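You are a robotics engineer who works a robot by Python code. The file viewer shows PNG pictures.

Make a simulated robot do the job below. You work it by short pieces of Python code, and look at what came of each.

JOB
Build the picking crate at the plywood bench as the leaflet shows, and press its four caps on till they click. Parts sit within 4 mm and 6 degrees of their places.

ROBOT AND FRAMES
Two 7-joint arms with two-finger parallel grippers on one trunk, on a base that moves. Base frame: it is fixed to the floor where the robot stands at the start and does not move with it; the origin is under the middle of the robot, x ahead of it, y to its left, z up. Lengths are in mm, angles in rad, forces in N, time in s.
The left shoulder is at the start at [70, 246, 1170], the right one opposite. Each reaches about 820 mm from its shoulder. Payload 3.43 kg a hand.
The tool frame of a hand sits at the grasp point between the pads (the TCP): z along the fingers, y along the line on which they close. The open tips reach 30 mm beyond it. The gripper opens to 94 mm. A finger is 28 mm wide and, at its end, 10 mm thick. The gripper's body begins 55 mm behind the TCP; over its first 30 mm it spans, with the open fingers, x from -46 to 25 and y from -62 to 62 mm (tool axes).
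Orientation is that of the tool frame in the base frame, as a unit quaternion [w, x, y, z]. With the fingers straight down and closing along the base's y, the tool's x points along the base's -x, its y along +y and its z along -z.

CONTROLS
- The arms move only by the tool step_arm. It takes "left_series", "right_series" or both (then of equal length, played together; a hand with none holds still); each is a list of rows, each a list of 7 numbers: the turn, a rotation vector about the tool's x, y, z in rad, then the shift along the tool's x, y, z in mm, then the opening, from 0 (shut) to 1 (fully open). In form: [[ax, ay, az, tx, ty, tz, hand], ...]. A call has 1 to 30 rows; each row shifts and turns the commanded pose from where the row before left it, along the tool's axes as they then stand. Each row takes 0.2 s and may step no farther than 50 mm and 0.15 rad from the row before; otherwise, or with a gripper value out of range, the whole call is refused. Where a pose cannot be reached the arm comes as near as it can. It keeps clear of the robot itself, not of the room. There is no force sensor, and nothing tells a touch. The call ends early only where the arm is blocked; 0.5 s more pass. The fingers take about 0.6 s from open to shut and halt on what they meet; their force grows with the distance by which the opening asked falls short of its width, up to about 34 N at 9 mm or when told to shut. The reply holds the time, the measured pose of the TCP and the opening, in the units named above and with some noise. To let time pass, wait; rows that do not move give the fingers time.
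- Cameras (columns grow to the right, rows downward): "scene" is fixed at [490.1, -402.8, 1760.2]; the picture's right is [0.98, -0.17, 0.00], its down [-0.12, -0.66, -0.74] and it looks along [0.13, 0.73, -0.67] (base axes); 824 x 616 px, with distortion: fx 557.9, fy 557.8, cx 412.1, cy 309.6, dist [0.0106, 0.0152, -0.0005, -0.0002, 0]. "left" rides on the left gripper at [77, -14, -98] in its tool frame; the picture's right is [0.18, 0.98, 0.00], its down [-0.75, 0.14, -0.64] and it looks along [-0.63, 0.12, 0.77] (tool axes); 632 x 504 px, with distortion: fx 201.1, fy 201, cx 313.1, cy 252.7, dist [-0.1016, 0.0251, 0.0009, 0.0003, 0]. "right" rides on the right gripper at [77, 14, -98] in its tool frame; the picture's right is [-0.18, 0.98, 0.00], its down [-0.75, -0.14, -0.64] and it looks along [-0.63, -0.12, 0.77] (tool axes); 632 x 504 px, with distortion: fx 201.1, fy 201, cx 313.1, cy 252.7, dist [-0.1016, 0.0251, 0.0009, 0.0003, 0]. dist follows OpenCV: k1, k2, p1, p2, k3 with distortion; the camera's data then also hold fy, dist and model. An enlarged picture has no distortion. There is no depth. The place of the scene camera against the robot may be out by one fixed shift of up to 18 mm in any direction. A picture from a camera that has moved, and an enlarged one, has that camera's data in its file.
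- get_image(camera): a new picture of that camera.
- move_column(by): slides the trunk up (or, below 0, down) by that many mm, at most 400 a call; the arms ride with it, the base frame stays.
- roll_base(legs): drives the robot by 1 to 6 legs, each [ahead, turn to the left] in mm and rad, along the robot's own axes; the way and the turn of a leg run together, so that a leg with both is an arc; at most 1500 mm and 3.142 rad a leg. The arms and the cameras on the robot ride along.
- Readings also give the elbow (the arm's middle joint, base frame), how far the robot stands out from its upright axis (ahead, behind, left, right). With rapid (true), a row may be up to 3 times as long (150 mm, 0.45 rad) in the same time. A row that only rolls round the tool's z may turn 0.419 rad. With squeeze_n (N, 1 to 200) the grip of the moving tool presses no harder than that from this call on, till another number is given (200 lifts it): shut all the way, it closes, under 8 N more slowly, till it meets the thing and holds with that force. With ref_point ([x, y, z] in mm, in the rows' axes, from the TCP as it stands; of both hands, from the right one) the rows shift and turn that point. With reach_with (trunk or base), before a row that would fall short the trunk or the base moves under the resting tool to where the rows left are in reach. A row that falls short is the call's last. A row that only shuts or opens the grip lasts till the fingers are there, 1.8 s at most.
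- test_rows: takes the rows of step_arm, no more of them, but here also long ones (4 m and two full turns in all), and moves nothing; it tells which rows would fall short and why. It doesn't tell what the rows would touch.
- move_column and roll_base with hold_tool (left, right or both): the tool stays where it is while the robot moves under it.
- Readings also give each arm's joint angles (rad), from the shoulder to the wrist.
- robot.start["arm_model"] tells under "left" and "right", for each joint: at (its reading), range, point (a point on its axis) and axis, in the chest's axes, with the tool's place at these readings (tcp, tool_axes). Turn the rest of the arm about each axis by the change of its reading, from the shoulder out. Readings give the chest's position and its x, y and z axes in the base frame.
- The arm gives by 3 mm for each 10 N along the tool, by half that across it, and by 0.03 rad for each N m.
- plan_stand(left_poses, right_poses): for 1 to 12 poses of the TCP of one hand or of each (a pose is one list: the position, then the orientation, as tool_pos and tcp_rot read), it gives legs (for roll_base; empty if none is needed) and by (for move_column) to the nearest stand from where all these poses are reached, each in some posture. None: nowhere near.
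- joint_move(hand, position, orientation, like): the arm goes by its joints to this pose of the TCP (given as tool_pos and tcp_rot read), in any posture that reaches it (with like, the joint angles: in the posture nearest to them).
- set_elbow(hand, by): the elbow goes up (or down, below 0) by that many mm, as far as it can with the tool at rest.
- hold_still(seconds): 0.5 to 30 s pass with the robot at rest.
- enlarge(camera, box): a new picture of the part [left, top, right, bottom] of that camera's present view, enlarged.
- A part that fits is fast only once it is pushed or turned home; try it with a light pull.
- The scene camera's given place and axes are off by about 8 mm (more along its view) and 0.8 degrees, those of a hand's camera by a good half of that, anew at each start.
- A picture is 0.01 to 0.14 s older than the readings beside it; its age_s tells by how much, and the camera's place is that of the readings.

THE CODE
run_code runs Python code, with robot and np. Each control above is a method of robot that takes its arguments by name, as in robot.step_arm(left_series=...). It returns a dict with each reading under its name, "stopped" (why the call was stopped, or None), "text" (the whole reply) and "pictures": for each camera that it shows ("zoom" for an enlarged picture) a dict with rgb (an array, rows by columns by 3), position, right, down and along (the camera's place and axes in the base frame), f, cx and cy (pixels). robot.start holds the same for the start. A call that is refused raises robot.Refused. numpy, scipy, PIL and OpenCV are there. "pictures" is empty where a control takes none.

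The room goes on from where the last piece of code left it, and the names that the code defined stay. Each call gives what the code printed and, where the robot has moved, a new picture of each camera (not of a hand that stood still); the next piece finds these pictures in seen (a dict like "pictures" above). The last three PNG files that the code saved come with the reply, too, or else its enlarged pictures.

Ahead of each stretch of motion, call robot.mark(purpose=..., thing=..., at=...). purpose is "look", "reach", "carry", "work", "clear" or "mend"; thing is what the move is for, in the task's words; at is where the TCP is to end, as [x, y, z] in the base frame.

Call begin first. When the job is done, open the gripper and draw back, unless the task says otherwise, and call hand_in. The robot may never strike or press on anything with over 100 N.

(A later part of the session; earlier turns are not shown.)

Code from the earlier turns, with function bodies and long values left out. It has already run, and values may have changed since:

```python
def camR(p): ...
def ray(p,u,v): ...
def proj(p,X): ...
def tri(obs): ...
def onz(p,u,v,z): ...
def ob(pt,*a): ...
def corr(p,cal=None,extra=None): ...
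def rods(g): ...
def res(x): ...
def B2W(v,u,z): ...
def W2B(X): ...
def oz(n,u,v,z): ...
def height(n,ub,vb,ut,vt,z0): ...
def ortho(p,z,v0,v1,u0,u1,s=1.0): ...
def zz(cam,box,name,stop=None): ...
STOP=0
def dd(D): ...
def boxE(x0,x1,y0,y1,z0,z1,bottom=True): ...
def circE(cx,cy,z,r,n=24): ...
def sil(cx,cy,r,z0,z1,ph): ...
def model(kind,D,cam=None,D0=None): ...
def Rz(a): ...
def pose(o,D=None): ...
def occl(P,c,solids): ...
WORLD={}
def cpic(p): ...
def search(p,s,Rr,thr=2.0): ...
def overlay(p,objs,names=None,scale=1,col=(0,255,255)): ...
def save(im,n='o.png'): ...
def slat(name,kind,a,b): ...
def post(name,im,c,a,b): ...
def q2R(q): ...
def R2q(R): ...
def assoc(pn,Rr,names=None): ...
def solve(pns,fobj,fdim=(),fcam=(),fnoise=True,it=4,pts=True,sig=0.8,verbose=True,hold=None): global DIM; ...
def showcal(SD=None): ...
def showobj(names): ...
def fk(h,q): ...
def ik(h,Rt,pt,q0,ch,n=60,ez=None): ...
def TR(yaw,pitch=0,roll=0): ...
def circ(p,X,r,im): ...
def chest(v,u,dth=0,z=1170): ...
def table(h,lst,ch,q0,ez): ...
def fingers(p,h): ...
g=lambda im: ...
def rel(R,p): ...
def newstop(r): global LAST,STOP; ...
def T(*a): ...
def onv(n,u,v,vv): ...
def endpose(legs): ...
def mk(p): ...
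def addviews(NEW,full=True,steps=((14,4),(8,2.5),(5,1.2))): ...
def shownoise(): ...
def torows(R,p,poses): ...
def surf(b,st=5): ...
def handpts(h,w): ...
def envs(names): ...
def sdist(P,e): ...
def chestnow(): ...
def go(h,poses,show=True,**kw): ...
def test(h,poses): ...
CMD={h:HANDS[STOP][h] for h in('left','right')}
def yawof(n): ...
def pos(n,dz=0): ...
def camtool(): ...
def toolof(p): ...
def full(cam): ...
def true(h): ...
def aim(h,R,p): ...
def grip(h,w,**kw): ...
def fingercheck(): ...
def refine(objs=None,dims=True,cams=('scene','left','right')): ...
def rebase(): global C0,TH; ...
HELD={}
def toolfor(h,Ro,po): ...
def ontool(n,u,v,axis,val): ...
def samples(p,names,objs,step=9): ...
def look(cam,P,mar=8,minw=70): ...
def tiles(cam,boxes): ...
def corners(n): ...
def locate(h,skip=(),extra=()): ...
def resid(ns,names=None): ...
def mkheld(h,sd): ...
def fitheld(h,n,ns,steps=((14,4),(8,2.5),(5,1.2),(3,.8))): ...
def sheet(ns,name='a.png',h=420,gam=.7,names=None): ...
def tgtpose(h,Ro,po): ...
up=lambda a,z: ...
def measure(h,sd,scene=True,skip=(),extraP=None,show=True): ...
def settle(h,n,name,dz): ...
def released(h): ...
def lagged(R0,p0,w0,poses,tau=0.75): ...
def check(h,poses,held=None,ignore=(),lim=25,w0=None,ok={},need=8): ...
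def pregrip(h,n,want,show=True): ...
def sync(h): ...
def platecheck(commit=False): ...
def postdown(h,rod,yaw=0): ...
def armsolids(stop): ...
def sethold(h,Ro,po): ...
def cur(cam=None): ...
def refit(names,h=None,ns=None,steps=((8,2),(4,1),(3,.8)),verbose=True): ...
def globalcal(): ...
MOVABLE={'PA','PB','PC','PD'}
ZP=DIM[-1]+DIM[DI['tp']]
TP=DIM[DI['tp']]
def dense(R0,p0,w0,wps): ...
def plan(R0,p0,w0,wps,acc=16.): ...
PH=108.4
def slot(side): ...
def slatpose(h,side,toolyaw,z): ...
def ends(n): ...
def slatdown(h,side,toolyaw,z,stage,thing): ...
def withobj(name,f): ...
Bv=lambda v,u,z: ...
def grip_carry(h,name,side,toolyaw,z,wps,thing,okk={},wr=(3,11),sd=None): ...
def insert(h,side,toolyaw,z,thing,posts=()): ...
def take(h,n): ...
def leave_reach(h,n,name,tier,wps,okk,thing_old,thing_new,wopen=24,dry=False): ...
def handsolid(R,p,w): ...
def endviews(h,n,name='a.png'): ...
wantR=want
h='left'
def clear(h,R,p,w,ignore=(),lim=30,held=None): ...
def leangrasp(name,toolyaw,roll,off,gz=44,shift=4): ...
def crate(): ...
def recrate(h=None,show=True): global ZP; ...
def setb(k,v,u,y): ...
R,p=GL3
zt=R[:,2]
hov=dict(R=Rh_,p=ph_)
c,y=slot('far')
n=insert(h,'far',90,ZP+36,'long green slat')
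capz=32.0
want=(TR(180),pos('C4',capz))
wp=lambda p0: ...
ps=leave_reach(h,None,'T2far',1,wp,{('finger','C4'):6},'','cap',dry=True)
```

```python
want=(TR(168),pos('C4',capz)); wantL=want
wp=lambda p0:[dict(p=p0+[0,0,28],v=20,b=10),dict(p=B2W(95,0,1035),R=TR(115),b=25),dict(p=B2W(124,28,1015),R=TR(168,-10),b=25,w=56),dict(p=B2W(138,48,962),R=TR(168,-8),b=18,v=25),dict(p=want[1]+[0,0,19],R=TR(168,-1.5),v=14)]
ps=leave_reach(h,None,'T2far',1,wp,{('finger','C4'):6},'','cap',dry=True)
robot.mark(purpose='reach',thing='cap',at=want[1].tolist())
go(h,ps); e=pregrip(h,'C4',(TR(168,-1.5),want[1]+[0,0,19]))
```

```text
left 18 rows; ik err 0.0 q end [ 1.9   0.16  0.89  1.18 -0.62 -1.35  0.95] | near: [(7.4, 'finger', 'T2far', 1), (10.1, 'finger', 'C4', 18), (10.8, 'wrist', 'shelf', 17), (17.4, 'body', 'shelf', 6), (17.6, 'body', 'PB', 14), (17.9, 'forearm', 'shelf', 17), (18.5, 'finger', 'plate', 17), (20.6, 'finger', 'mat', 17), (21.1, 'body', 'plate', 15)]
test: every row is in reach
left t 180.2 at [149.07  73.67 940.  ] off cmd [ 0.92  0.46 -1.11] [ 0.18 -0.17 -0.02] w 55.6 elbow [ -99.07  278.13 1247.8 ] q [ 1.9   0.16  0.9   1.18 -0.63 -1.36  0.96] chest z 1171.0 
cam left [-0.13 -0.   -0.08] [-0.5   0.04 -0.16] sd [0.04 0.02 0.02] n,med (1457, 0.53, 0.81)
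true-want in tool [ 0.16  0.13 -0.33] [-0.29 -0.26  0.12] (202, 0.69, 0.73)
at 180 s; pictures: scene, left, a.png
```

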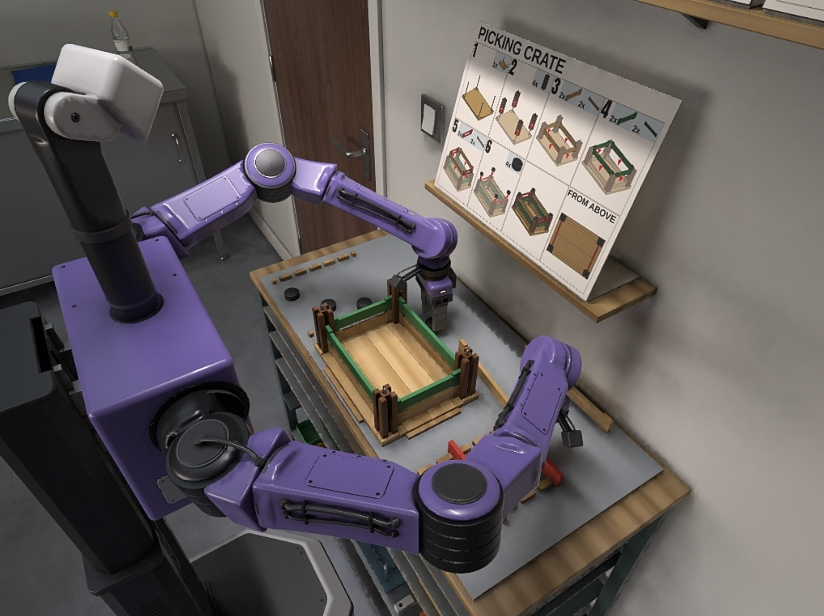

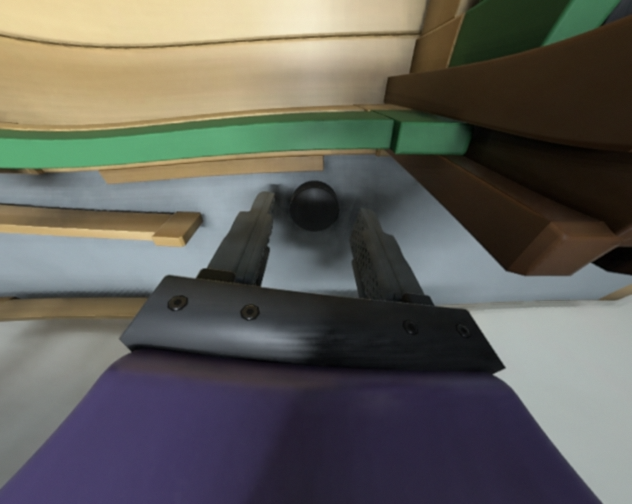

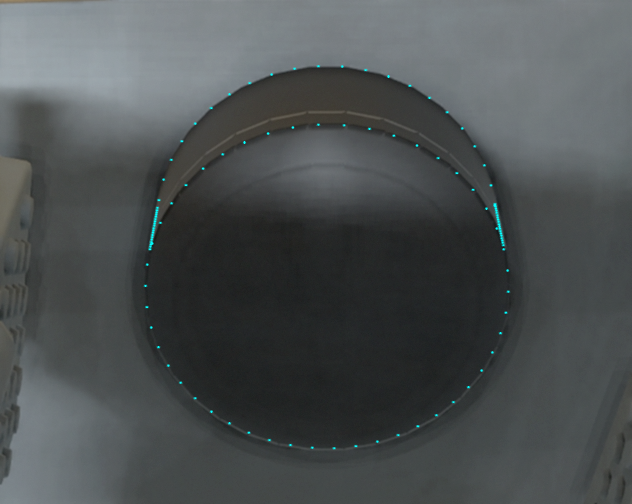

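```python
sync(h); ps=plan(*CMD[h],[dict(R=want[0],p=want[1],v=8)]); check(h,ps,ok={('finger','mat'):1.5,('finger','C4'):6})
go(h,ps); e=pregrip(h,'C4',want,False); assert np.abs(e).max()<2,e
sync(h); take(h,'C4'); HELD[h][2][1]=0; R0,p0=CMD[h][:2]
ps=plan(R0,p0,0,[dict(p=p0+[0,0,19],R=TR(168,-1.5),v=14,b=5),dict(p=B2W(138,48,962),R=TR(168,-8),b=18,v=25),dict(p=B2W(124,30,1015),R=TR(168,-10),b=25),dict(p=B2W(90,45,1100),R=TR(170,-4),b=45),dict(p=B2W(45,320,1095),R=TR(180))])
check(h,ps,HELD[h],ignore=['C4'],ok={('held','mat'):-1,('finger','mat'):0}); test(h,ps)
w=grip(h,0); assert 31<w<38,w
robot.mark(purpose='carry',thing='cap',at=ps[-1][1].tolist())
go(h,ps); WORLD[STOP].remove('C4')
SDC=[.01,.01,.001,1,1,1]
n=measure(h,SDC); ns=recrate(None,show=False)
```

```text
left 3 rows; ik err 0.0 q end [ 1.85  0.15  0.89  1.14 -0.62 -1.36  0.94] | near: [(2.0, 'finger', 'mat', 2), (7.4, 'finger', 'C4', 1), (12.3, 'body', 'PB', 2), (13.3, 'wrist', 'shelf', 0), (15.5, 'finger', 'plate', 2), (21.8, 'body', 'T2far', 2), (21.8, 'cam', 'PB', 5), (22.3, 'forearm', 'shelf', 0), (24.2, 'body', 'plate', 0)]
left t 181.3 at [148.09  72.01 923.  ] off cmd [-0.06 -1.2   0.89] [-0.11  0.03 -0.04] w 55.6 elbow [ -93.97  271.17 1234.  ] q [ 1.85  0.14  0.89  1.13 -0.61 -1.36  0.93] chest z 1171.0 
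cam left [-0.3  -0.03  0.06] [-0.74 -0.33 -0.91] sd [0.03 0.02 0.02] n,med (1320, 0.57, 0.76)
true-want in tool [ 0.27 -0.48 -0.2 ] [-0.01 -0.31  0.01] (201, 0.77, 0.71)
left 15 rows; ik err 0.0 q end [ 2.54  0.92  0.67  1.76 -0.53 -1.73  1.07] | near: [(4.9, 'held', 'mat', 0), (7.0, 'finger', 'mat', 0), (11.3, 'wrist', 'shelf', 1), (12.0, 'body', 'PB', 0), (14.2, 'held', 'plate', 1), (15.4, 'finger', 'plate', 1), (16.5, 'held', 'T2far', 5), (18.4, 'forearm', 'shelf', 1), (18.5, 'finger', 'T2far', 5), (20.6, 'body', 'plate', 2), (23.4, 'body', 'T2far', 0), (24.5, 'cam', 'PB', 0)]
test: every row is in reach
left t 182.3 at [148.24  71.84 922.6 ] off cmd [ 0.46 -0.95  0.29] [-0.06  0.34 -0.02] w 34.9 elbow [ -95.91  269.78 1233.1 ] q [ 1.85  0.14  0.89  1.13 -0.61 -1.36  0.93] chest z 1171.0 
left t 185.8 at [  47.51  319.04 1095.3 ] off cmd [ 2.51 -0.96  0.3 ] [-0.25  0.51 -0.13] w 34.9 elbow [-249.7   471.92 1311.1 ] q [ 2.51  0.93  0.7   1.75 -0.53 -1.75  1.08] chest z 1172.1 
cam left [-0.08 -0.07 -0.08] [-0.78  0.55  0.43] sd [0.09 0.09 0.08] n,med (1717, 0.42, 0.94)
held hl80 in tool [ 0.11 -0.02 31.31] change [ 0.2  -0.02 -0.9 ] [ 0.27  0.9  -0.  ] fit [(74, 0.41, 0.88)] sd [0.14 0.13 0.06] [0.05 0.04 0.08]
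hl80 [  46.63  319.78 1064.13] [-0.72  1.52 -9.66]
held hl80 in tool [ 0.02  0.01 31.43] change [-0.09  0.03  0.13] [-0.19 -0.17  0.  ] fit [(74, 0.53, 0.86), (30, 1.78, 0.3)] sd [0.15 0.12 0.06] [0.04 0.04 0.06]
hl80 [  46.72  319.81 1064.  ] [-0.5   1.39 -9.66]
plate shift [-0.   -0.05] -0.001 (375, 0.44, 0.98) all (6071, 0.21, 0.97)
  PA [-87.85 127.61 901.98] 0.55 (601, 0.26, 0.99)
  PB [ 87.31 127.54 901.98] -2.68 (433, 0.29, 0.92)
  PC [  87.63 -127.91  901.98] 0.12 (586, 0.37, 0.89)
  PD [ -88.36 -127.91  902.  ] 0.06 (423, 0.48, 0.95)
  T1left [ -0.36 127.62 902.  ] 0.05 (395, 0.16, 0.96)
  T1right [   0.51 -127.6   902.  ] 0.27 (259, 0.25, 0.99)
  T1far [ 87.31  -1.24 902.  ] 90.29 (339, 0.07, 1.0)
  T1near [-88.33  -0.17 902.  ] -90.29 (324, 0.09, 0.97)
  T2left [ -0.38 128.12 938.  ] 0.09 (400, 0.22, 0.99)
  T2right [  -0.3  -127.17  938.  ] 0.01 (443, 0.32, 0.98)
  T2near [-87.83  -0.04 938.  ] -90.14 (551, 0.09, 1.0)
  T2far [ 87.14   0.34 938.  ] 90.24 (506, 0.1, 0.99)
at 186 s; pictures: scene, left, a.png
```

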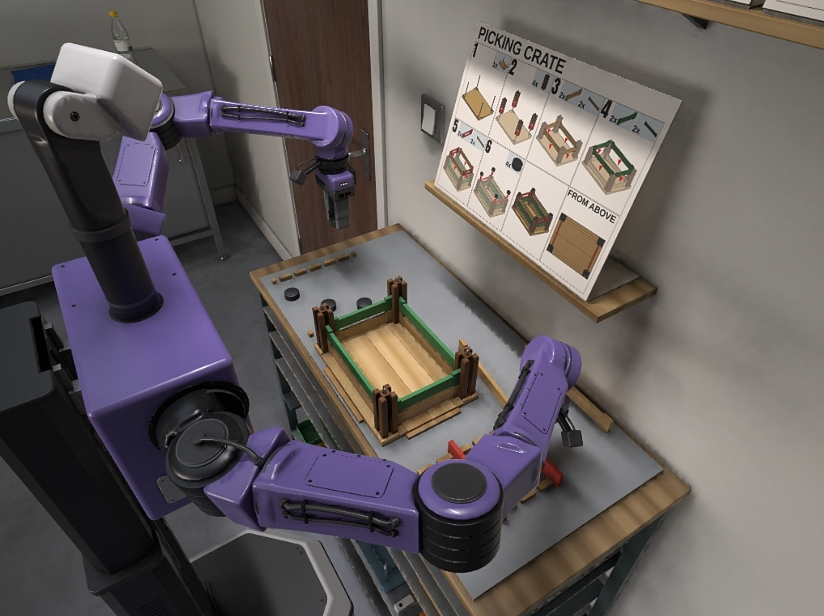

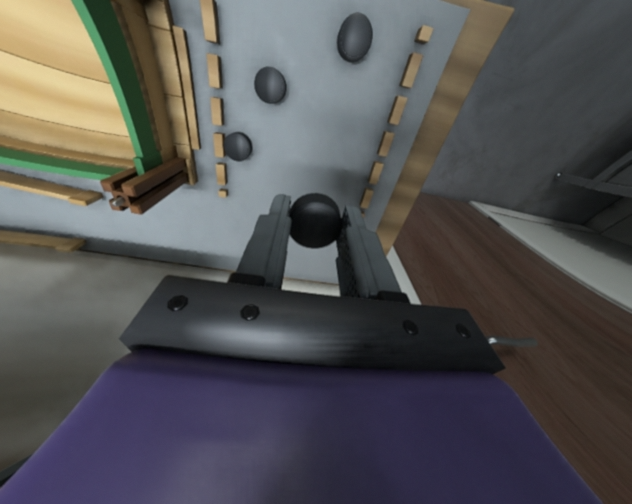

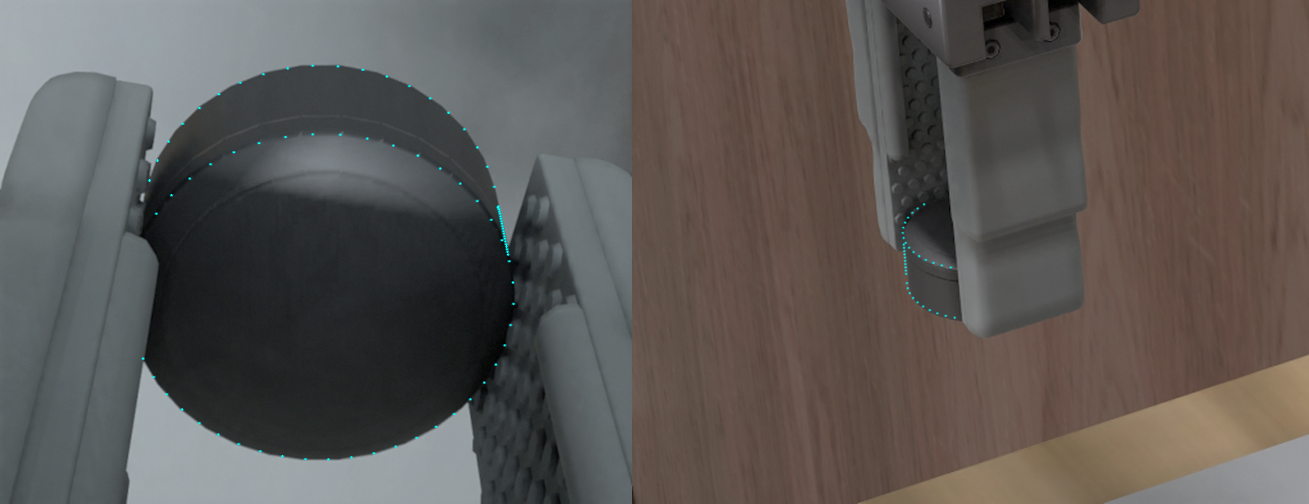

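```python
h='right'; e=pregrip(h,'S6',wantR,False)
n=grip_carry(h,'S6','left',180,ZP+72,lambda R0,p0,hov:[dict(p=p0+[0,0,20],v=15),dict(p=p0+[0,0,50]+Bv(-8,0,0),b=15),dict(p=p0+[0,0,175]+Bv(-70,20,0),R=R0@Rz(np.radians(15)),b=70),dict(R=hov['R'],p=up(hov,42)+Bv(5,-110,0),b=60)],'red slat',
  {('held','L4'):5})
```

```text
cam right [-0.12  0.08 -0.09] [ 1.36 -1.48  1.32] sd [0.03 0.05 0.02] n,med (1840, 0.43, 0.88)
true-want in tool [-1.34  0.65 -0.54] [ 0.09 -0.14 -0.32] (567, 0.21, 0.89)
right 21 rows; ik err 0.0 q end [ 2.21 -0.18  1.08  1.29 -0.32 -1.52  1.62] | near: [(0.1, 'held', 'K3', 1), (0.8, 'held', 'K4', 1), (5.2, 'held', 'mat', 0), (5.6, 'held', 'plate', 20), (7.5, 'held', 'PB', 20), (7.6, 'held', 'PA', 20), (14.7, 'held', 'L4', 0), (19.7, 'finger', 'mat', 0)]
Traceback (most recent call last):
  File "code89", line 3, in <module>
    n=grip_carry(h,'S6','left',180,ZP+72,lambda R0,p0,hov:[dict(p=p0+[0,0,20],v=15),dict(p=p0+[0,0,50]+Bv(-8,0,0),b=15),dict(p=p0+[0,0,175]+Bv(-70,20,0),R=R0@Rz(np.radians(15)),b=70),dict(R=hov['R'],p=up(hov,42)+Bv(5,-110,0),b=60)],'red slat',
  File "code62", line 6, in grip_carry
    check(h,ps,HELD[h],ignore=[name],ok=o); test(h,ps)
    ~~~~~^^^^^^^^^^^^^^^^^^^^^^^^^^^^^^^^^
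RuntimeError: too near: [(0.1, 'held', 'K3', 1)] ik 0.0
at 186 s; pictures: 1613_zoom.png, 1614_zoom.png, 1615_zoom.png
```

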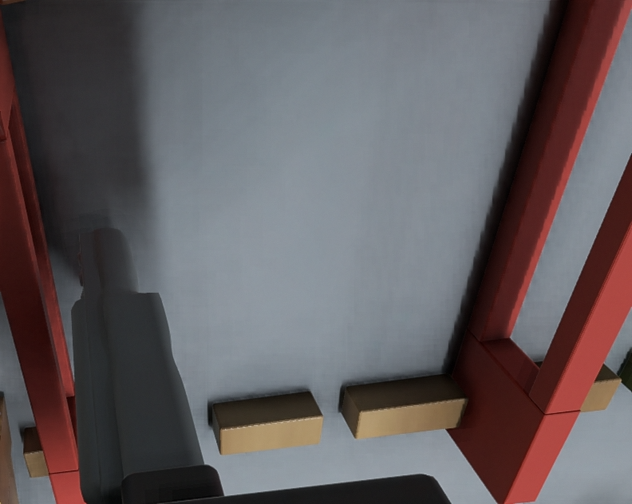

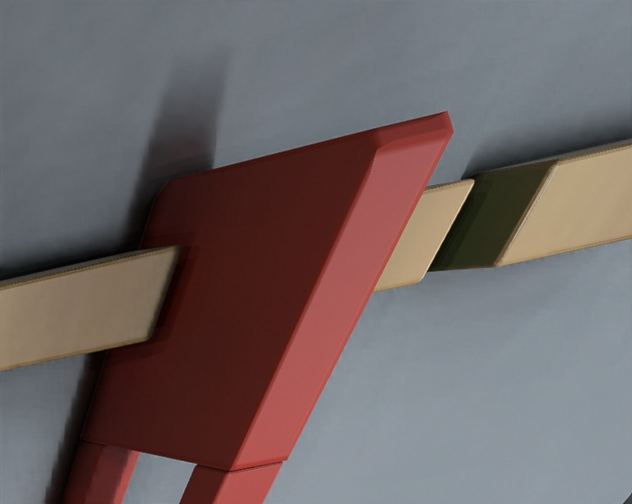

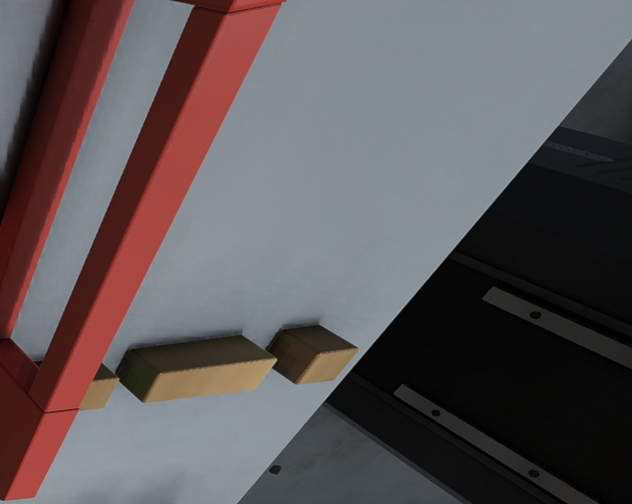

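```python
n=grip_carry(h,'S6','left',180,ZP+72,lambda R0,p0,hov:[dict(p=p0+[0,0,20]+Bv(.5,0,0),v=12),dict(p=p0+[0,0,50]+Bv(-8,0,0),b=15),dict(p=p0+[0,0,175]+Bv(-70,20,0),R=R0@Rz(np.radians(15)),b=70),dict(R=hov['R'],p=up(hov,42)+Bv(5,-110,0),b=60)],'red slat',
  {('held','L4'):5,('held','K3'):0,('held','K4'):0})
```

```text
right 22 rows; ik err 0.0 q end [ 2.21 -0.18  1.08  1.29 -0.32 -1.52  1.62] | near: [(0.5, 'held', 'K3', 0), (1.0, 'held', 'K4', 0), (4.5, 'held', 'mat', 0), (5.6, 'held', 'plate', 21), (7.5, 'held', 'PB', 21), (7.6, 'held', 'PA', 21), (14.3, 'held', 'L4', 1), (19.0, 'finger', 'mat', 0), (24.8, 'wrist', 'shelf', 2)]
test: every row is in reach
right t 186.4 at [ 111.15 -299.71  935.1 ] off cmd [ 1.87 -1.08  0.45] [-0.24  0.02 -0.04] w 6.7 elbow [-176.41 -457.18 1197.5 ] q [ 1.76  0.92  1.19  1.54 -0.97 -1.6  -0.52] chest z 1172.1 
right t 191.5 at [   2.96  127.3  1062.6 ] off cmd [ 1.89 -0.85  0.66] [-0.25  0.07 -0.15] w 6.7 elbow [-143.9  -167.46 1327.5 ] q [ 2.21 -0.17  1.07  1.29 -0.32 -1.52  1.62] chest z 1173.7 
cam right [-0.02 -0.05 -0.01] [0.48 0.15 0.12] sd [0.04 0.05 0.03] n,med (3241, 0.3, 0.93)
held hr82 in tool [ 1.38 -0.48 44.65] change [-0.07 -0.28  0.11] [ 0.46  0.18 -0.  ] fit [(112, 0.21, 0.96)] sd [0.18 0.17 0.15] [0.1  0.15 0.36]
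hr82 [   2.01  127.62 1017.05] [-0.77  0.17  0.01]
slot [ -0.27 127.94 901.98] 0.16075883180997985
at 191 s; pictures: scene, right, a.png
```

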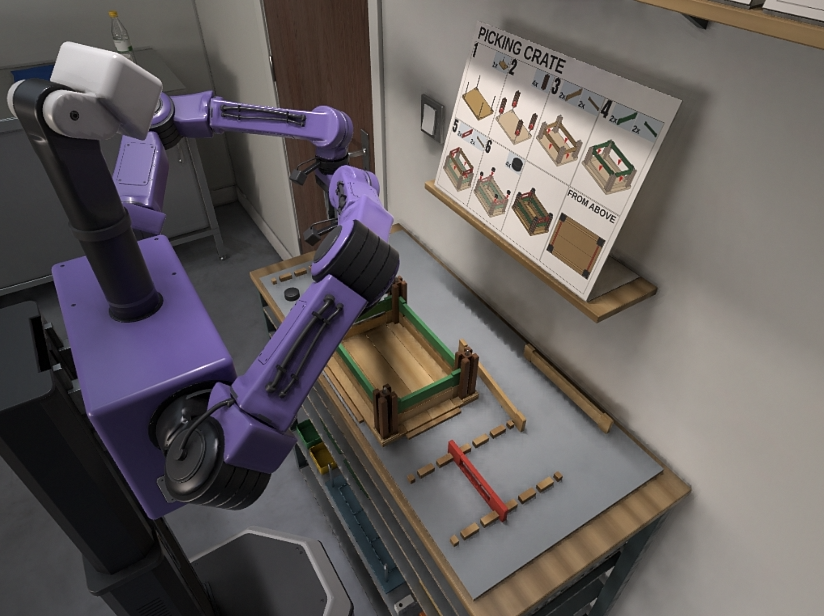

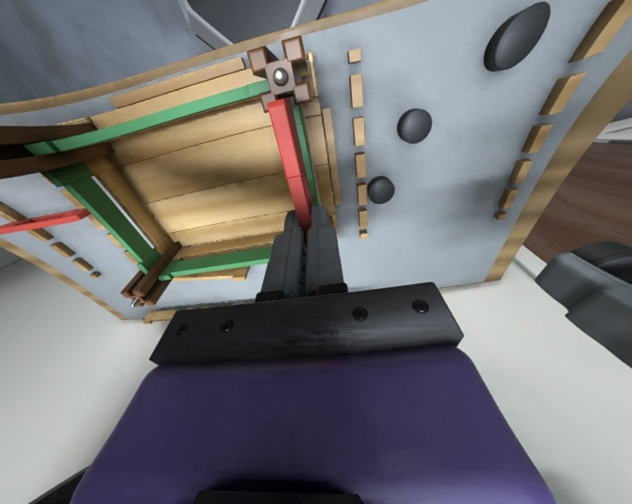

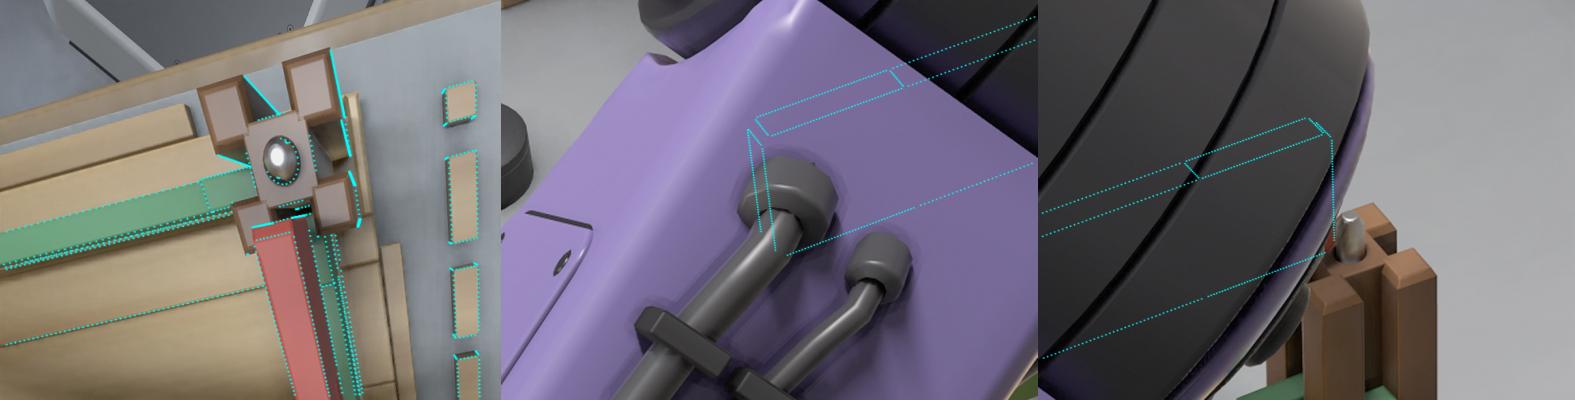

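```python
n=slatdown(h,'left',180,ZP+72,2,'red slat'); print(ZP+72)
```

```text
right 8 rows; ik err 0.0 q end [ 2.15 -0.18  1.03  1.33 -0.41 -1.39  1.6 ] | near: [(0.0, 'held', 'T2left', 7), (0.5, 'held', 'PB', 10), (0.7, 'held', 'PA', 10), (4.1, 'held', 'plate', 0), (7.5, 'held', 'T2far', 7), (7.7, 'held', 'T2near', 7), (19.7, 'finger', 'T2left', 7)]
right t 193.5 at [   1.19  126.92 1019.2 ] off cmd [ 0.34 -1.15  0.85] [ 0.46  0.27 -0.03] w 6.7 elbow [-133.38 -165.06 1318.8 ] q [ 2.16 -0.18  1.02  1.34 -0.39 -1.38  1.59] chest z 1173.7 
cam right [-0.11 -0.04 -0.05] [ 0.46 -0.69  1.52] sd [0.03 0.05 0.02] n,med (2782, 0.38, 0.96)
held hr83 in tool [ 1.44 -0.58 44.76] change [ 0.06 -0.09  0.11] [0.06 0.1  0.07] fit [(104, 0.22, 0.97)] sd [0.19 0.17 0.15] [0.1  0.15 0.35]
hr83 [ -0.34 127.65 974.43] [ 0.21  0.3  -0.01]
973.9964020038146
at 193 s; pictures: scene, right, a.png
```

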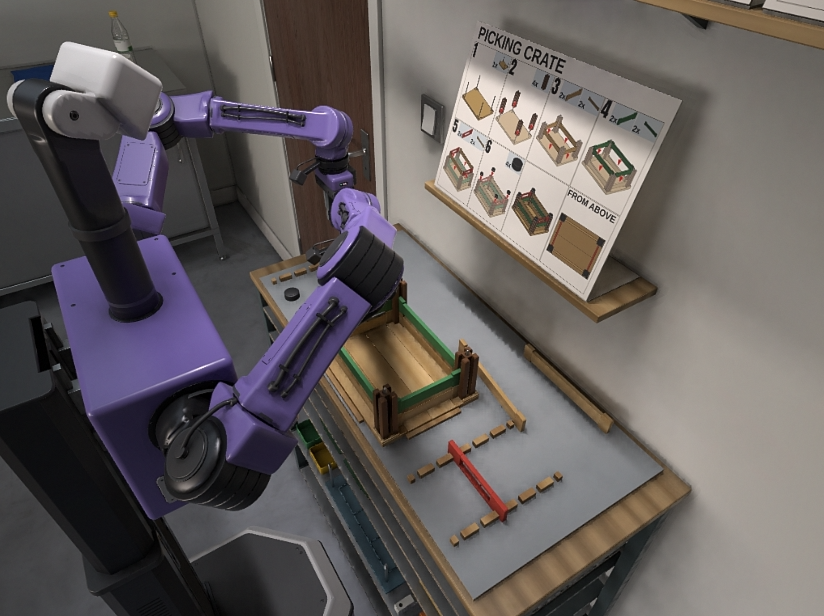

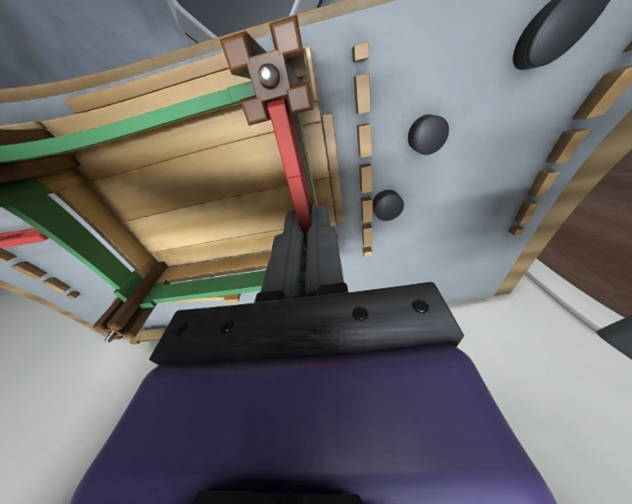

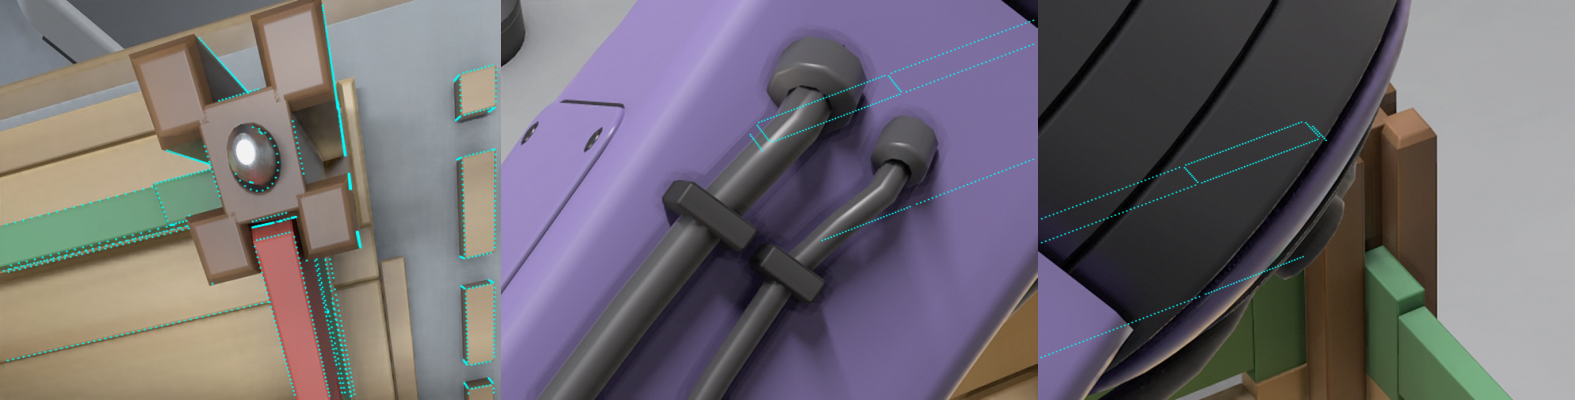

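```python
want=(TR(yawof('S3')+180),pos('S3',44))
leave_reach(h,n,'T3left',2,lambda p0:[dict(p=p0+[0,0,30],v=25),dict(p=np.r_[p0[:2],1092]+Bv(0,-10,0),b=38),dict(R=want[0],p=np.r_[want[1][:2],1095],b=80),dict(p=want[1]+[0,0,30],v=35),dict(p=want[1],v=14)],
   {('finger','S3'):6},'red slat','red slat')
e=pregrip(h,'S3',want,False); assert abs(e[1])<1.6 and abs(e[2])<3
ns=refit(['PA','PB','PD','T3left'],ns=[])
n=grip_carry(h,'S3','right',180,ZP+72,lambda R0,p0,hov:[dict(p=p0+[0,0,20],v=12),dict(p=p0+[0,0,60],b=15),dict(p=p0+[0,0,165]+Bv(0,15,0),R=R0@Rz(np.radians(25)),b=60),dict(R=hov['R'],p=up(hov,42)+Bv(0,-45,0),b=40)],'red slat',
  {('held','K3'):-.3,('held','K4'):-.3})
```

```text
right t 194.0 at [  -0.76  127.69 1018.2 ] off cmd [-1.62 -0.37 -0.15] [ 0.24 -0.27  0.08] w 23.8 elbow [-134.08 -163.82 1315.9 ] q [ 2.16 -0.18  1.02  1.35 -0.4  -1.38  1.59] chest z 1173.7 
cam right [0.1  0.05 0.08] [ 1.24 -0.26  0.4 ] sd [0.02 0.05 0.02] n,med (2975, 0.35, 0.95)
right 22 rows; ik err 0.0 q end [ 1.9   1.26  1.07  2.06 -1.09 -1.62 -0.3 ] | near: [(7.4, 'finger', 'T3left', 0), (8.0, 'finger', 'S3', 19), (14.0, 'finger', 'mat', 21), (24.8, 'finger', 'T2left', 0)]
test: every row is in reach
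right t 198.9 at [  -8.71 -301.82  934.  ] off cmd [ 1.3  -1.78 -0.11] [0.28 0.19 0.3 ] w 23.8 elbow [-263.76 -510.09 1196.2 ] q [ 1.93  1.26  1.03  2.06 -1.08 -1.61 -0.32] chest z 1171.0 
cam right [-0.1   0.04 -0.04] [ 1.24 -0.53  0.67] sd [0.04 0.07 0.03] n,med (1539, 0.4, 0.93)
true-want in tool [-0.13  0.14  0.37] [-0.15 -0.47 -0.19] (580, 0.3, 0.93)
PA [-87.79 127.6  901.98] yaw 0.55 (480, 0.43, 0.99) sd [0.03 0.05] 0.13
PB [ 87.28 127.48 901.98] yaw -2.37 (431, 0.42, 0.86) sd [0.03 0.05] 0.14
PD [ -88.32 -127.89  902.  ] yaw -0.19 (430, 0.67, 0.89) sd [0.03 0.06] 0.14
T3left [  0.11 127.83 974.  ] yaw 0.05 (512, 0.54, 1.0) sd [0.04 0.03] 0.04
right 19 rows; ik err 0.0 q end [ 2.32  0.66  0.97  1.96 -0.61 -1.54  1.51] | near: [(1.0, 'held', 'K3', 0), (1.0, 'held', 'K4', 0), (4.6, 'held', 'mat', 0), (5.5, 'held', 'plate', 21), (7.7, 'held', 'PC', 18), (7.7, 'held', 'PD', 18), (18.0, 'finger', 'mat', 0)]
test: every row is in reach
right t 199.5 at [  -8.65 -301.95  933.9 ] off cmd [ 1.5  -2.05  0.15] [-0.18  0.04  0.11] w 6.9 elbow [-263.76 -510.09 1196.2 ] q [ 1.93  1.26  1.03  2.06 -1.08 -1.61 -0.32] chest z 1171.0 
right t 203.8 at [  -0.95 -128.66 1059.6 ] off cmd [-0.75 -0.93 -1.43] [-0.11 -0.1   0.12] w 6.9 elbow [-179.55 -401.43 1319.8 ] q [ 2.29  0.68  1.    1.97 -0.63 -1.57  1.54] chest z 1171.8 
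cam right [ 0.03 -0.03 -0.1 ] [-0.09 -0.8   0.81] sd [0.04 0.06 0.03] n,med (2812, 0.37, 0.95)
held hr87 in tool [ 0.44 -0.2  43.58] change [-0.05 -0.   -0.05] [ 0.01 -0.01 -0.07] fit [(115, 0.25, 0.95)] sd [0.17 0.17 0.15] [0.09 0.15 0.35]
hr87 [   0.55 -128.05 1015.69] [-0.39 -0.14  0.11]
slot [  -0.34 -127.93  901.99] -0.0006896595171583776
at 204 s; pictures: scene, right, a.png
```

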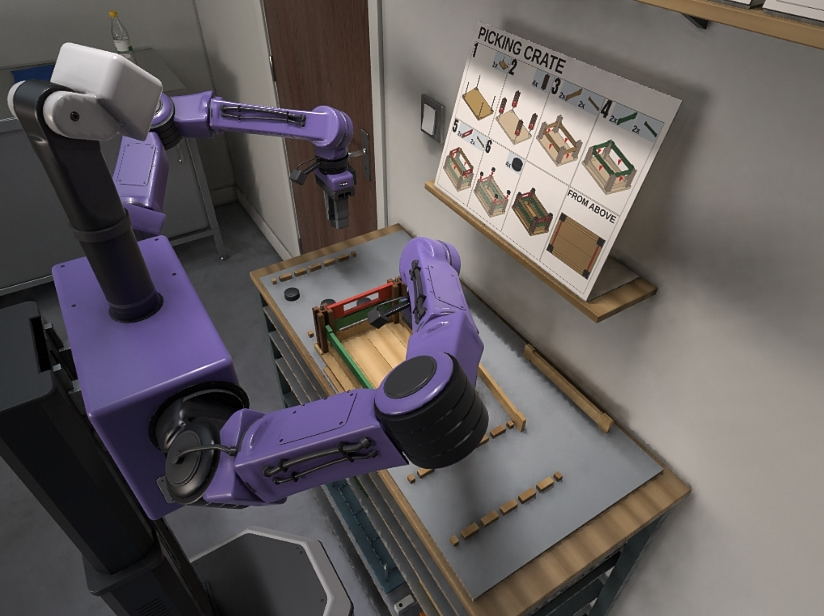

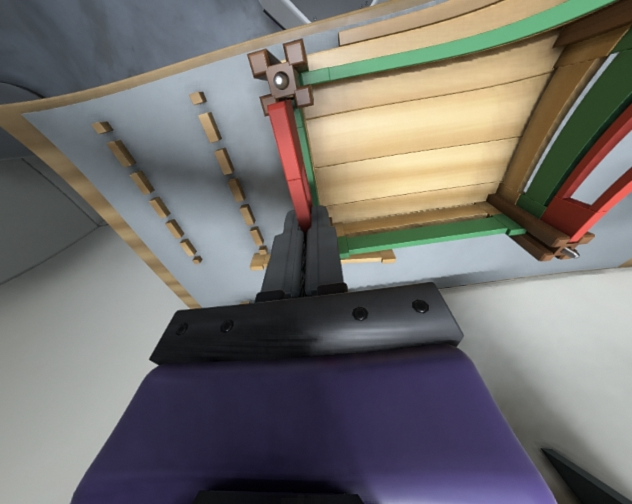

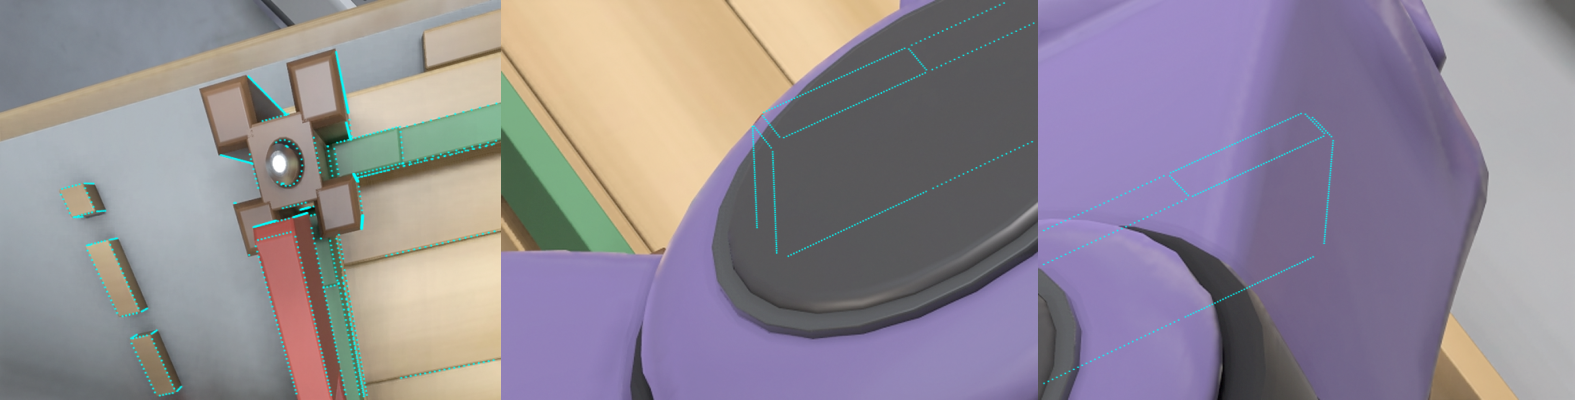

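```python
n=slatdown(h,'right',180,ZP+72,2,'red slat'); print(ZP+72)
showobj(['L4','L5'])
def pitchgrasp(name,toolyaw,pitch,off,tipz=16):
    R=TR(toolyaw,pitch); tip=pos(name,tipz)+TR(toolyaw)[:,0]*off; return R,tip-R[:,2]*30
for pitch in(-10,-16,-22):
    for off in(25,35,45):
        R,p=pitchgrasp('L4',yawof('L4')+180,pitch,off,tipz=15)
        print(pitch,off,clear(h,R,p,24),'\n     up22',clear(h,R,p+[0,0,22],24))
```

```text
right 7 rows; ik err 0.0 q end [ 2.21  0.67  0.97  1.98 -0.75 -1.47  1.53] | near: [(0.0, 'held', 'T2right', 6), (0.7, 'held', 'PC', 9), (0.7, 'held', 'PD', 9), (5.4, 'held', 'plate', 0), (8.1, 'held', 'T2near', 9), (8.4, 'held', 'T2far', 6), (18.6, 'finger', 'T2right', 6)]
right t 205.7 at [  -0.24 -129.59 1018.8 ] off cmd [ 0.01 -1.85  1.52] [0.06 0.21 0.2 ] w 6.9 elbow [-169.31 -403.   1302.7 ] q [ 2.21  0.67  0.98  1.98 -0.74 -1.48  1.53] chest z 1171.6 
cam right [-0.07  0.03  0.07] [0.38 0.37 0.56] sd [0.03 0.05 0.02] n,med (2805, 0.32, 0.93)
held hr88 in tool [ 0.36 -0.22 43.6 ] change [-0.08 -0.02  0.02] [ 0.01 -0.09  0.01] fit [(105, 0.18, 1.0)] sd [0.18 0.17 0.15] [0.1  0.15 0.35]
hr88 [   0.26 -128.48  974.27] [-0.11  0.19  0.1 ]
973.9964020038146
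L4 [ 144.17 -138.53  890.11] [ 0.    0.   84.09]
L5 [ 266.7  -224.55  890.11] [ 0.    0.   90.03]
-10 25 [(-7.7, 'body', 'PC'), (-3.1, 'body', 'plate'), (8.0, 'finger', 'L4'), (10.0, 'finger', 'plate'), (10.2, 'finger', 'PC'), (12.6, 'finger', 'mat'), (21.7, 'wrist', 'shelf'), (22.7, 'body', 'T2right'), (25.2, 'body', 'T2far')] 
     up22 [(-2.2, 'body', 'plate'), (4.8, 'wrist', 'shelf'), (6.8, 'body', 'PC'), (9.0, 'finger', 'L4'), (10.2, 'finger', 'PC'), (27.4, 'finger', 'plate')]
-10 35 [(-4.5, 'body', 'PC'), (5.3, 'body', 'plate'), (8.0, 'finger', 'L4'), (11.6, 'finger', 'plate'), (12.6, 'finger', 'mat'), (17.6, 'finger', 'PC'), (22.2, 'wrist', 'shelf'), (24.4, 'body', 'T2right')] 
     up22 [(5.3, 'body', 'plate'), (5.6, 'wrist', 'shelf'), (8.5, 'body', 'PC'), (9.0, 'finger', 'L4'), (17.6, 'finger', 'PC'), (29.4, 'finger', 'plate')]
-10 45 [(2.6, 'body', 'PC'), (8.0, 'finger', 'L4'), (12.6, 'finger', 'mat'), (15.1, 'body', 'plate'), (18.3, 'finger', 'plate'), (22.8, 'wrist', 'shelf'), (26.7, 'finger', 'PC'), (28.1, 'body', 'T2right')] 
     up22 [(6.3, 'wrist', 'shelf'), (9.0, 'finger', 'L4'), (11.3, 'body', 'PC'), (15.1, 'body', 'plate'), (26.7, 'finger', 'PC')]
-16 25 [(-4.5, 'body', 'PC'), (5.1, 'body', 'plate'), (8.0, 'finger', 'L4'), (10.4, 'finger', 'plate'), (11.1, 'finger', 'mat'), (11.6, 'finger', 'PC'), (26.8, 'body', 'T2right'), (27.2, 'wrist', 'shelf')] 
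     up22 [(5.1, 'body', 'plate'), (8.4, 'finger', 'L4'), (10.1, 'wrist', 'shelf'), (11.0, 'body', 'PC'), (11.6, 'finger', 'PC'), (28.1, 'finger', 'plate')]
-16 35 [(2.4, 'body', 'PC'), (8.0, 'finger', 'L4'), (11.1, 'finger', 'mat'), (12.5, 'finger', 'plate'), (14.9, 'body', 'plate'), (19.7, 'finger', 'PC'), (27.8, 'wrist', 'shelf')] 
     up22 [(8.4, 'finger', 'L4'), (10.8, 'wrist', 'shelf'), (13.9, 'body', 'PC'), (14.9, 'body', 'plate'), (19.7, 'finger', 'PC')]
-16 45 [(8.0, 'finger', 'L4'), (11.1, 'finger', 'mat'), (12.3, 'body', 'PC'), (19.1, 'finger', 'plate'), (24.8, 'body', 'plate'), (27.7, 'finger', 'PC'), (28.4, 'wrist', 'shelf')] 
     up22 [(8.4, 'finger', 'L4'), (11.6, 'wrist', 'shelf'), (18.4, 'body', 'PC'), (24.9, 'body', 'plate'), (27.7, 'finger', 'PC')]
-22 25 [(2.4, 'body', 'PC'), (8.0, 'finger', 'L4'), (9.8, 'finger', 'mat'), (10.8, 'finger', 'plate'), (13.3, 'finger', 'PC'), (14.9, 'body', 'plate')] 
     up22 [(8.1, 'finger', 'L4'), (13.3, 'finger', 'PC'), (15.0, 'body', 'plate'), (15.1, 'body', 'PC'), (17.1, 'wrist', 'shelf'), (28.1, 'finger', 'plate')]
-22 35 [(8.0, 'finger', 'L4'), (9.8, 'finger', 'mat'), (12.3, 'body', 'PC'), (13.5, 'finger', 'plate'), (21.0, 'finger', 'PC'), (24.8, 'body', 'plate')] 
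     up22 [(8.1, 'finger', 'L4'), (17.8, 'wrist', 'shelf'), (19.7, 'body', 'PC'), (21.0, 'finger', 'PC'), (24.9, 'body', 'plate')]
-22 45 [(8.0, 'finger', 'L4'), (9.8, 'finger', 'mat'), (20.0, 'finger', 'plate'), (22.3, 'body', 'PC'), (28.1, 'finger', 'PC')] 
     up22 [(8.1, 'finger', 'L4'), (18.5, 'wrist', 'shelf'), (27.0, 'body', 'PC'), (28.1, 'finger', 'PC')]
at 206 s; pictures: scene, right, a.png
```

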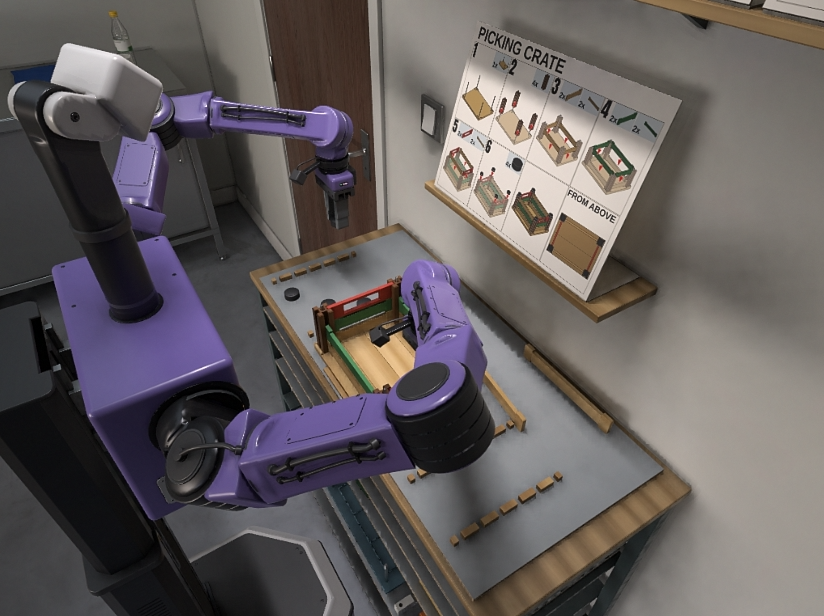

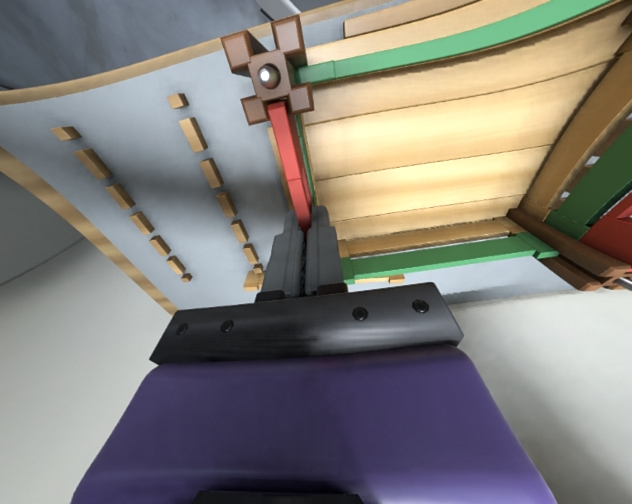

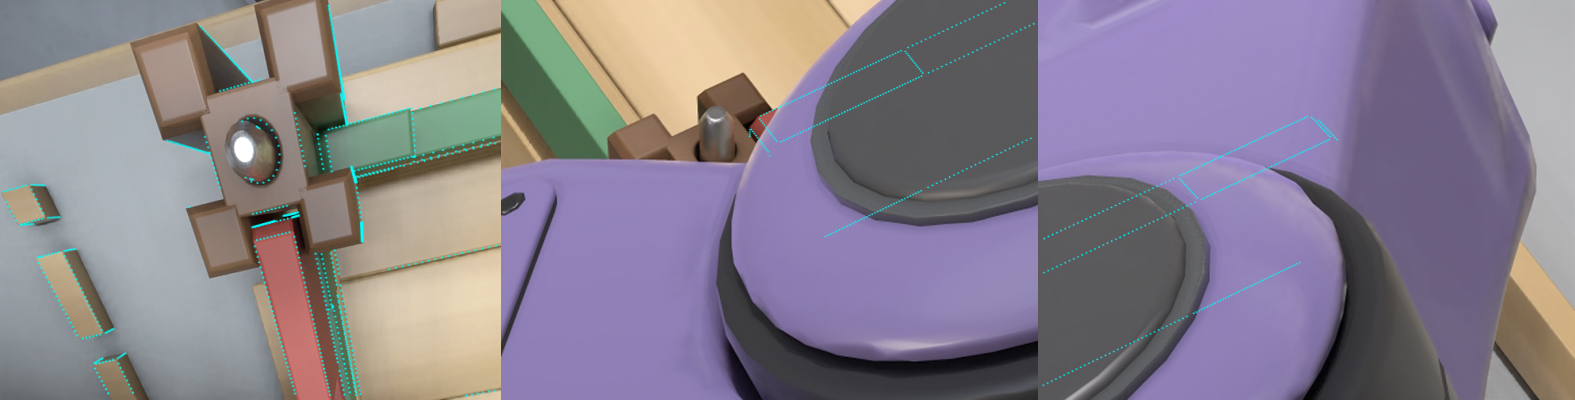

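```python
yL4=yawof('L4')+180; want=pitchgrasp('L4',yL4,-22,36,tipz=15); R,p=want; print(W2B(p))
wp=lambda p0:[dict(p=p0+[0,0,28],v=22),dict(p=np.r_[p0[:2],1072]+Bv(0,-15,0),b=20),dict(R=TR(245,-16,6),p=B2W(60,-225,1050),b=45),dict(R=TR(yL4,-22,12),p=p+Bv(-30,-22,55),b=25,v=30),dict(R=TR(yL4,-22,7),p=p+Bv(-4,-6,36),b=8,v=16),dict(R=TR(yL4,-22,1.5),p=p+Bv(-.5,-2,18),v=10)]
settle(h,n,'T3right',TP+72); MOVABLE.add('T3right')
robot.mark(purpose='clear',thing='red slat',at=(CMD[h][1]+[0,0,50]).tolist())
grip(h,24); released(h); locate(h,skip=['T3right'])
ps=leave_reach(h,None,'T3right',2,wp,{('finger','L4'):5},'','long wooden slat',dry=True)
robot.mark(purpose='reach',thing='long wooden slat',at=p.tolist())
go(h,ps); e=pregrip(h,'L4',ps[-1][:2])
```

```text
[ 139.3  -185.52  932.93]
right t 206.2 at [  -1.38 -127.85 1018.  ] off cmd [-1.13 -0.11  0.72] [0.06 0.21 0.2 ] w 23.7 elbow [-169.31 -403.   1302.7 ] q [ 2.21  0.67  0.98  1.99 -0.74 -1.48  1.53] chest z 1171.6 
cam right [-0.01 -0.01 -0.11] [ 0.36 -0.06  1.12] sd [0.03 0.05 0.02] n,med (2870, 0.34, 0.93)
right 21 rows; ik err 0.0 q end [ 1.68  0.81  1.29  1.47 -0.81 -1.31 -0.56] | near: [(6.7, 'finger', 'T3right', 2), (7.4, 'finger', 'L4', 20), (18.0, 'body', 'PC', 23), (23.1, 'finger', 'PC', 20), (24.3, 'wrist', 'shelf', 20)]
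test: every row is in reach
right t 211.0 at [ 137.96 -188.27  950.1 ] off cmd [-0.84 -0.75 -0.83] [ 0.49 -0.14 -0.2 ] w 23.7 elbow [-151.93 -432.76 1188.9 ] q [ 1.69  0.81  1.27  1.47 -0.81 -1.29 -0.57] chest z 1172.9 
cam right [-0.15  0.11 -0.01] [ 2.36 -0.18  0.83] sd [0.03 0.05 0.03] n,med (2030, 0.6, 0.77)
true-want in tool [-0.88  0.43  0.73] [ 0.22 -0.47  0.07] (542, 1.12, 0.55)
at 211 s; pictures: scene, right, a.png
```

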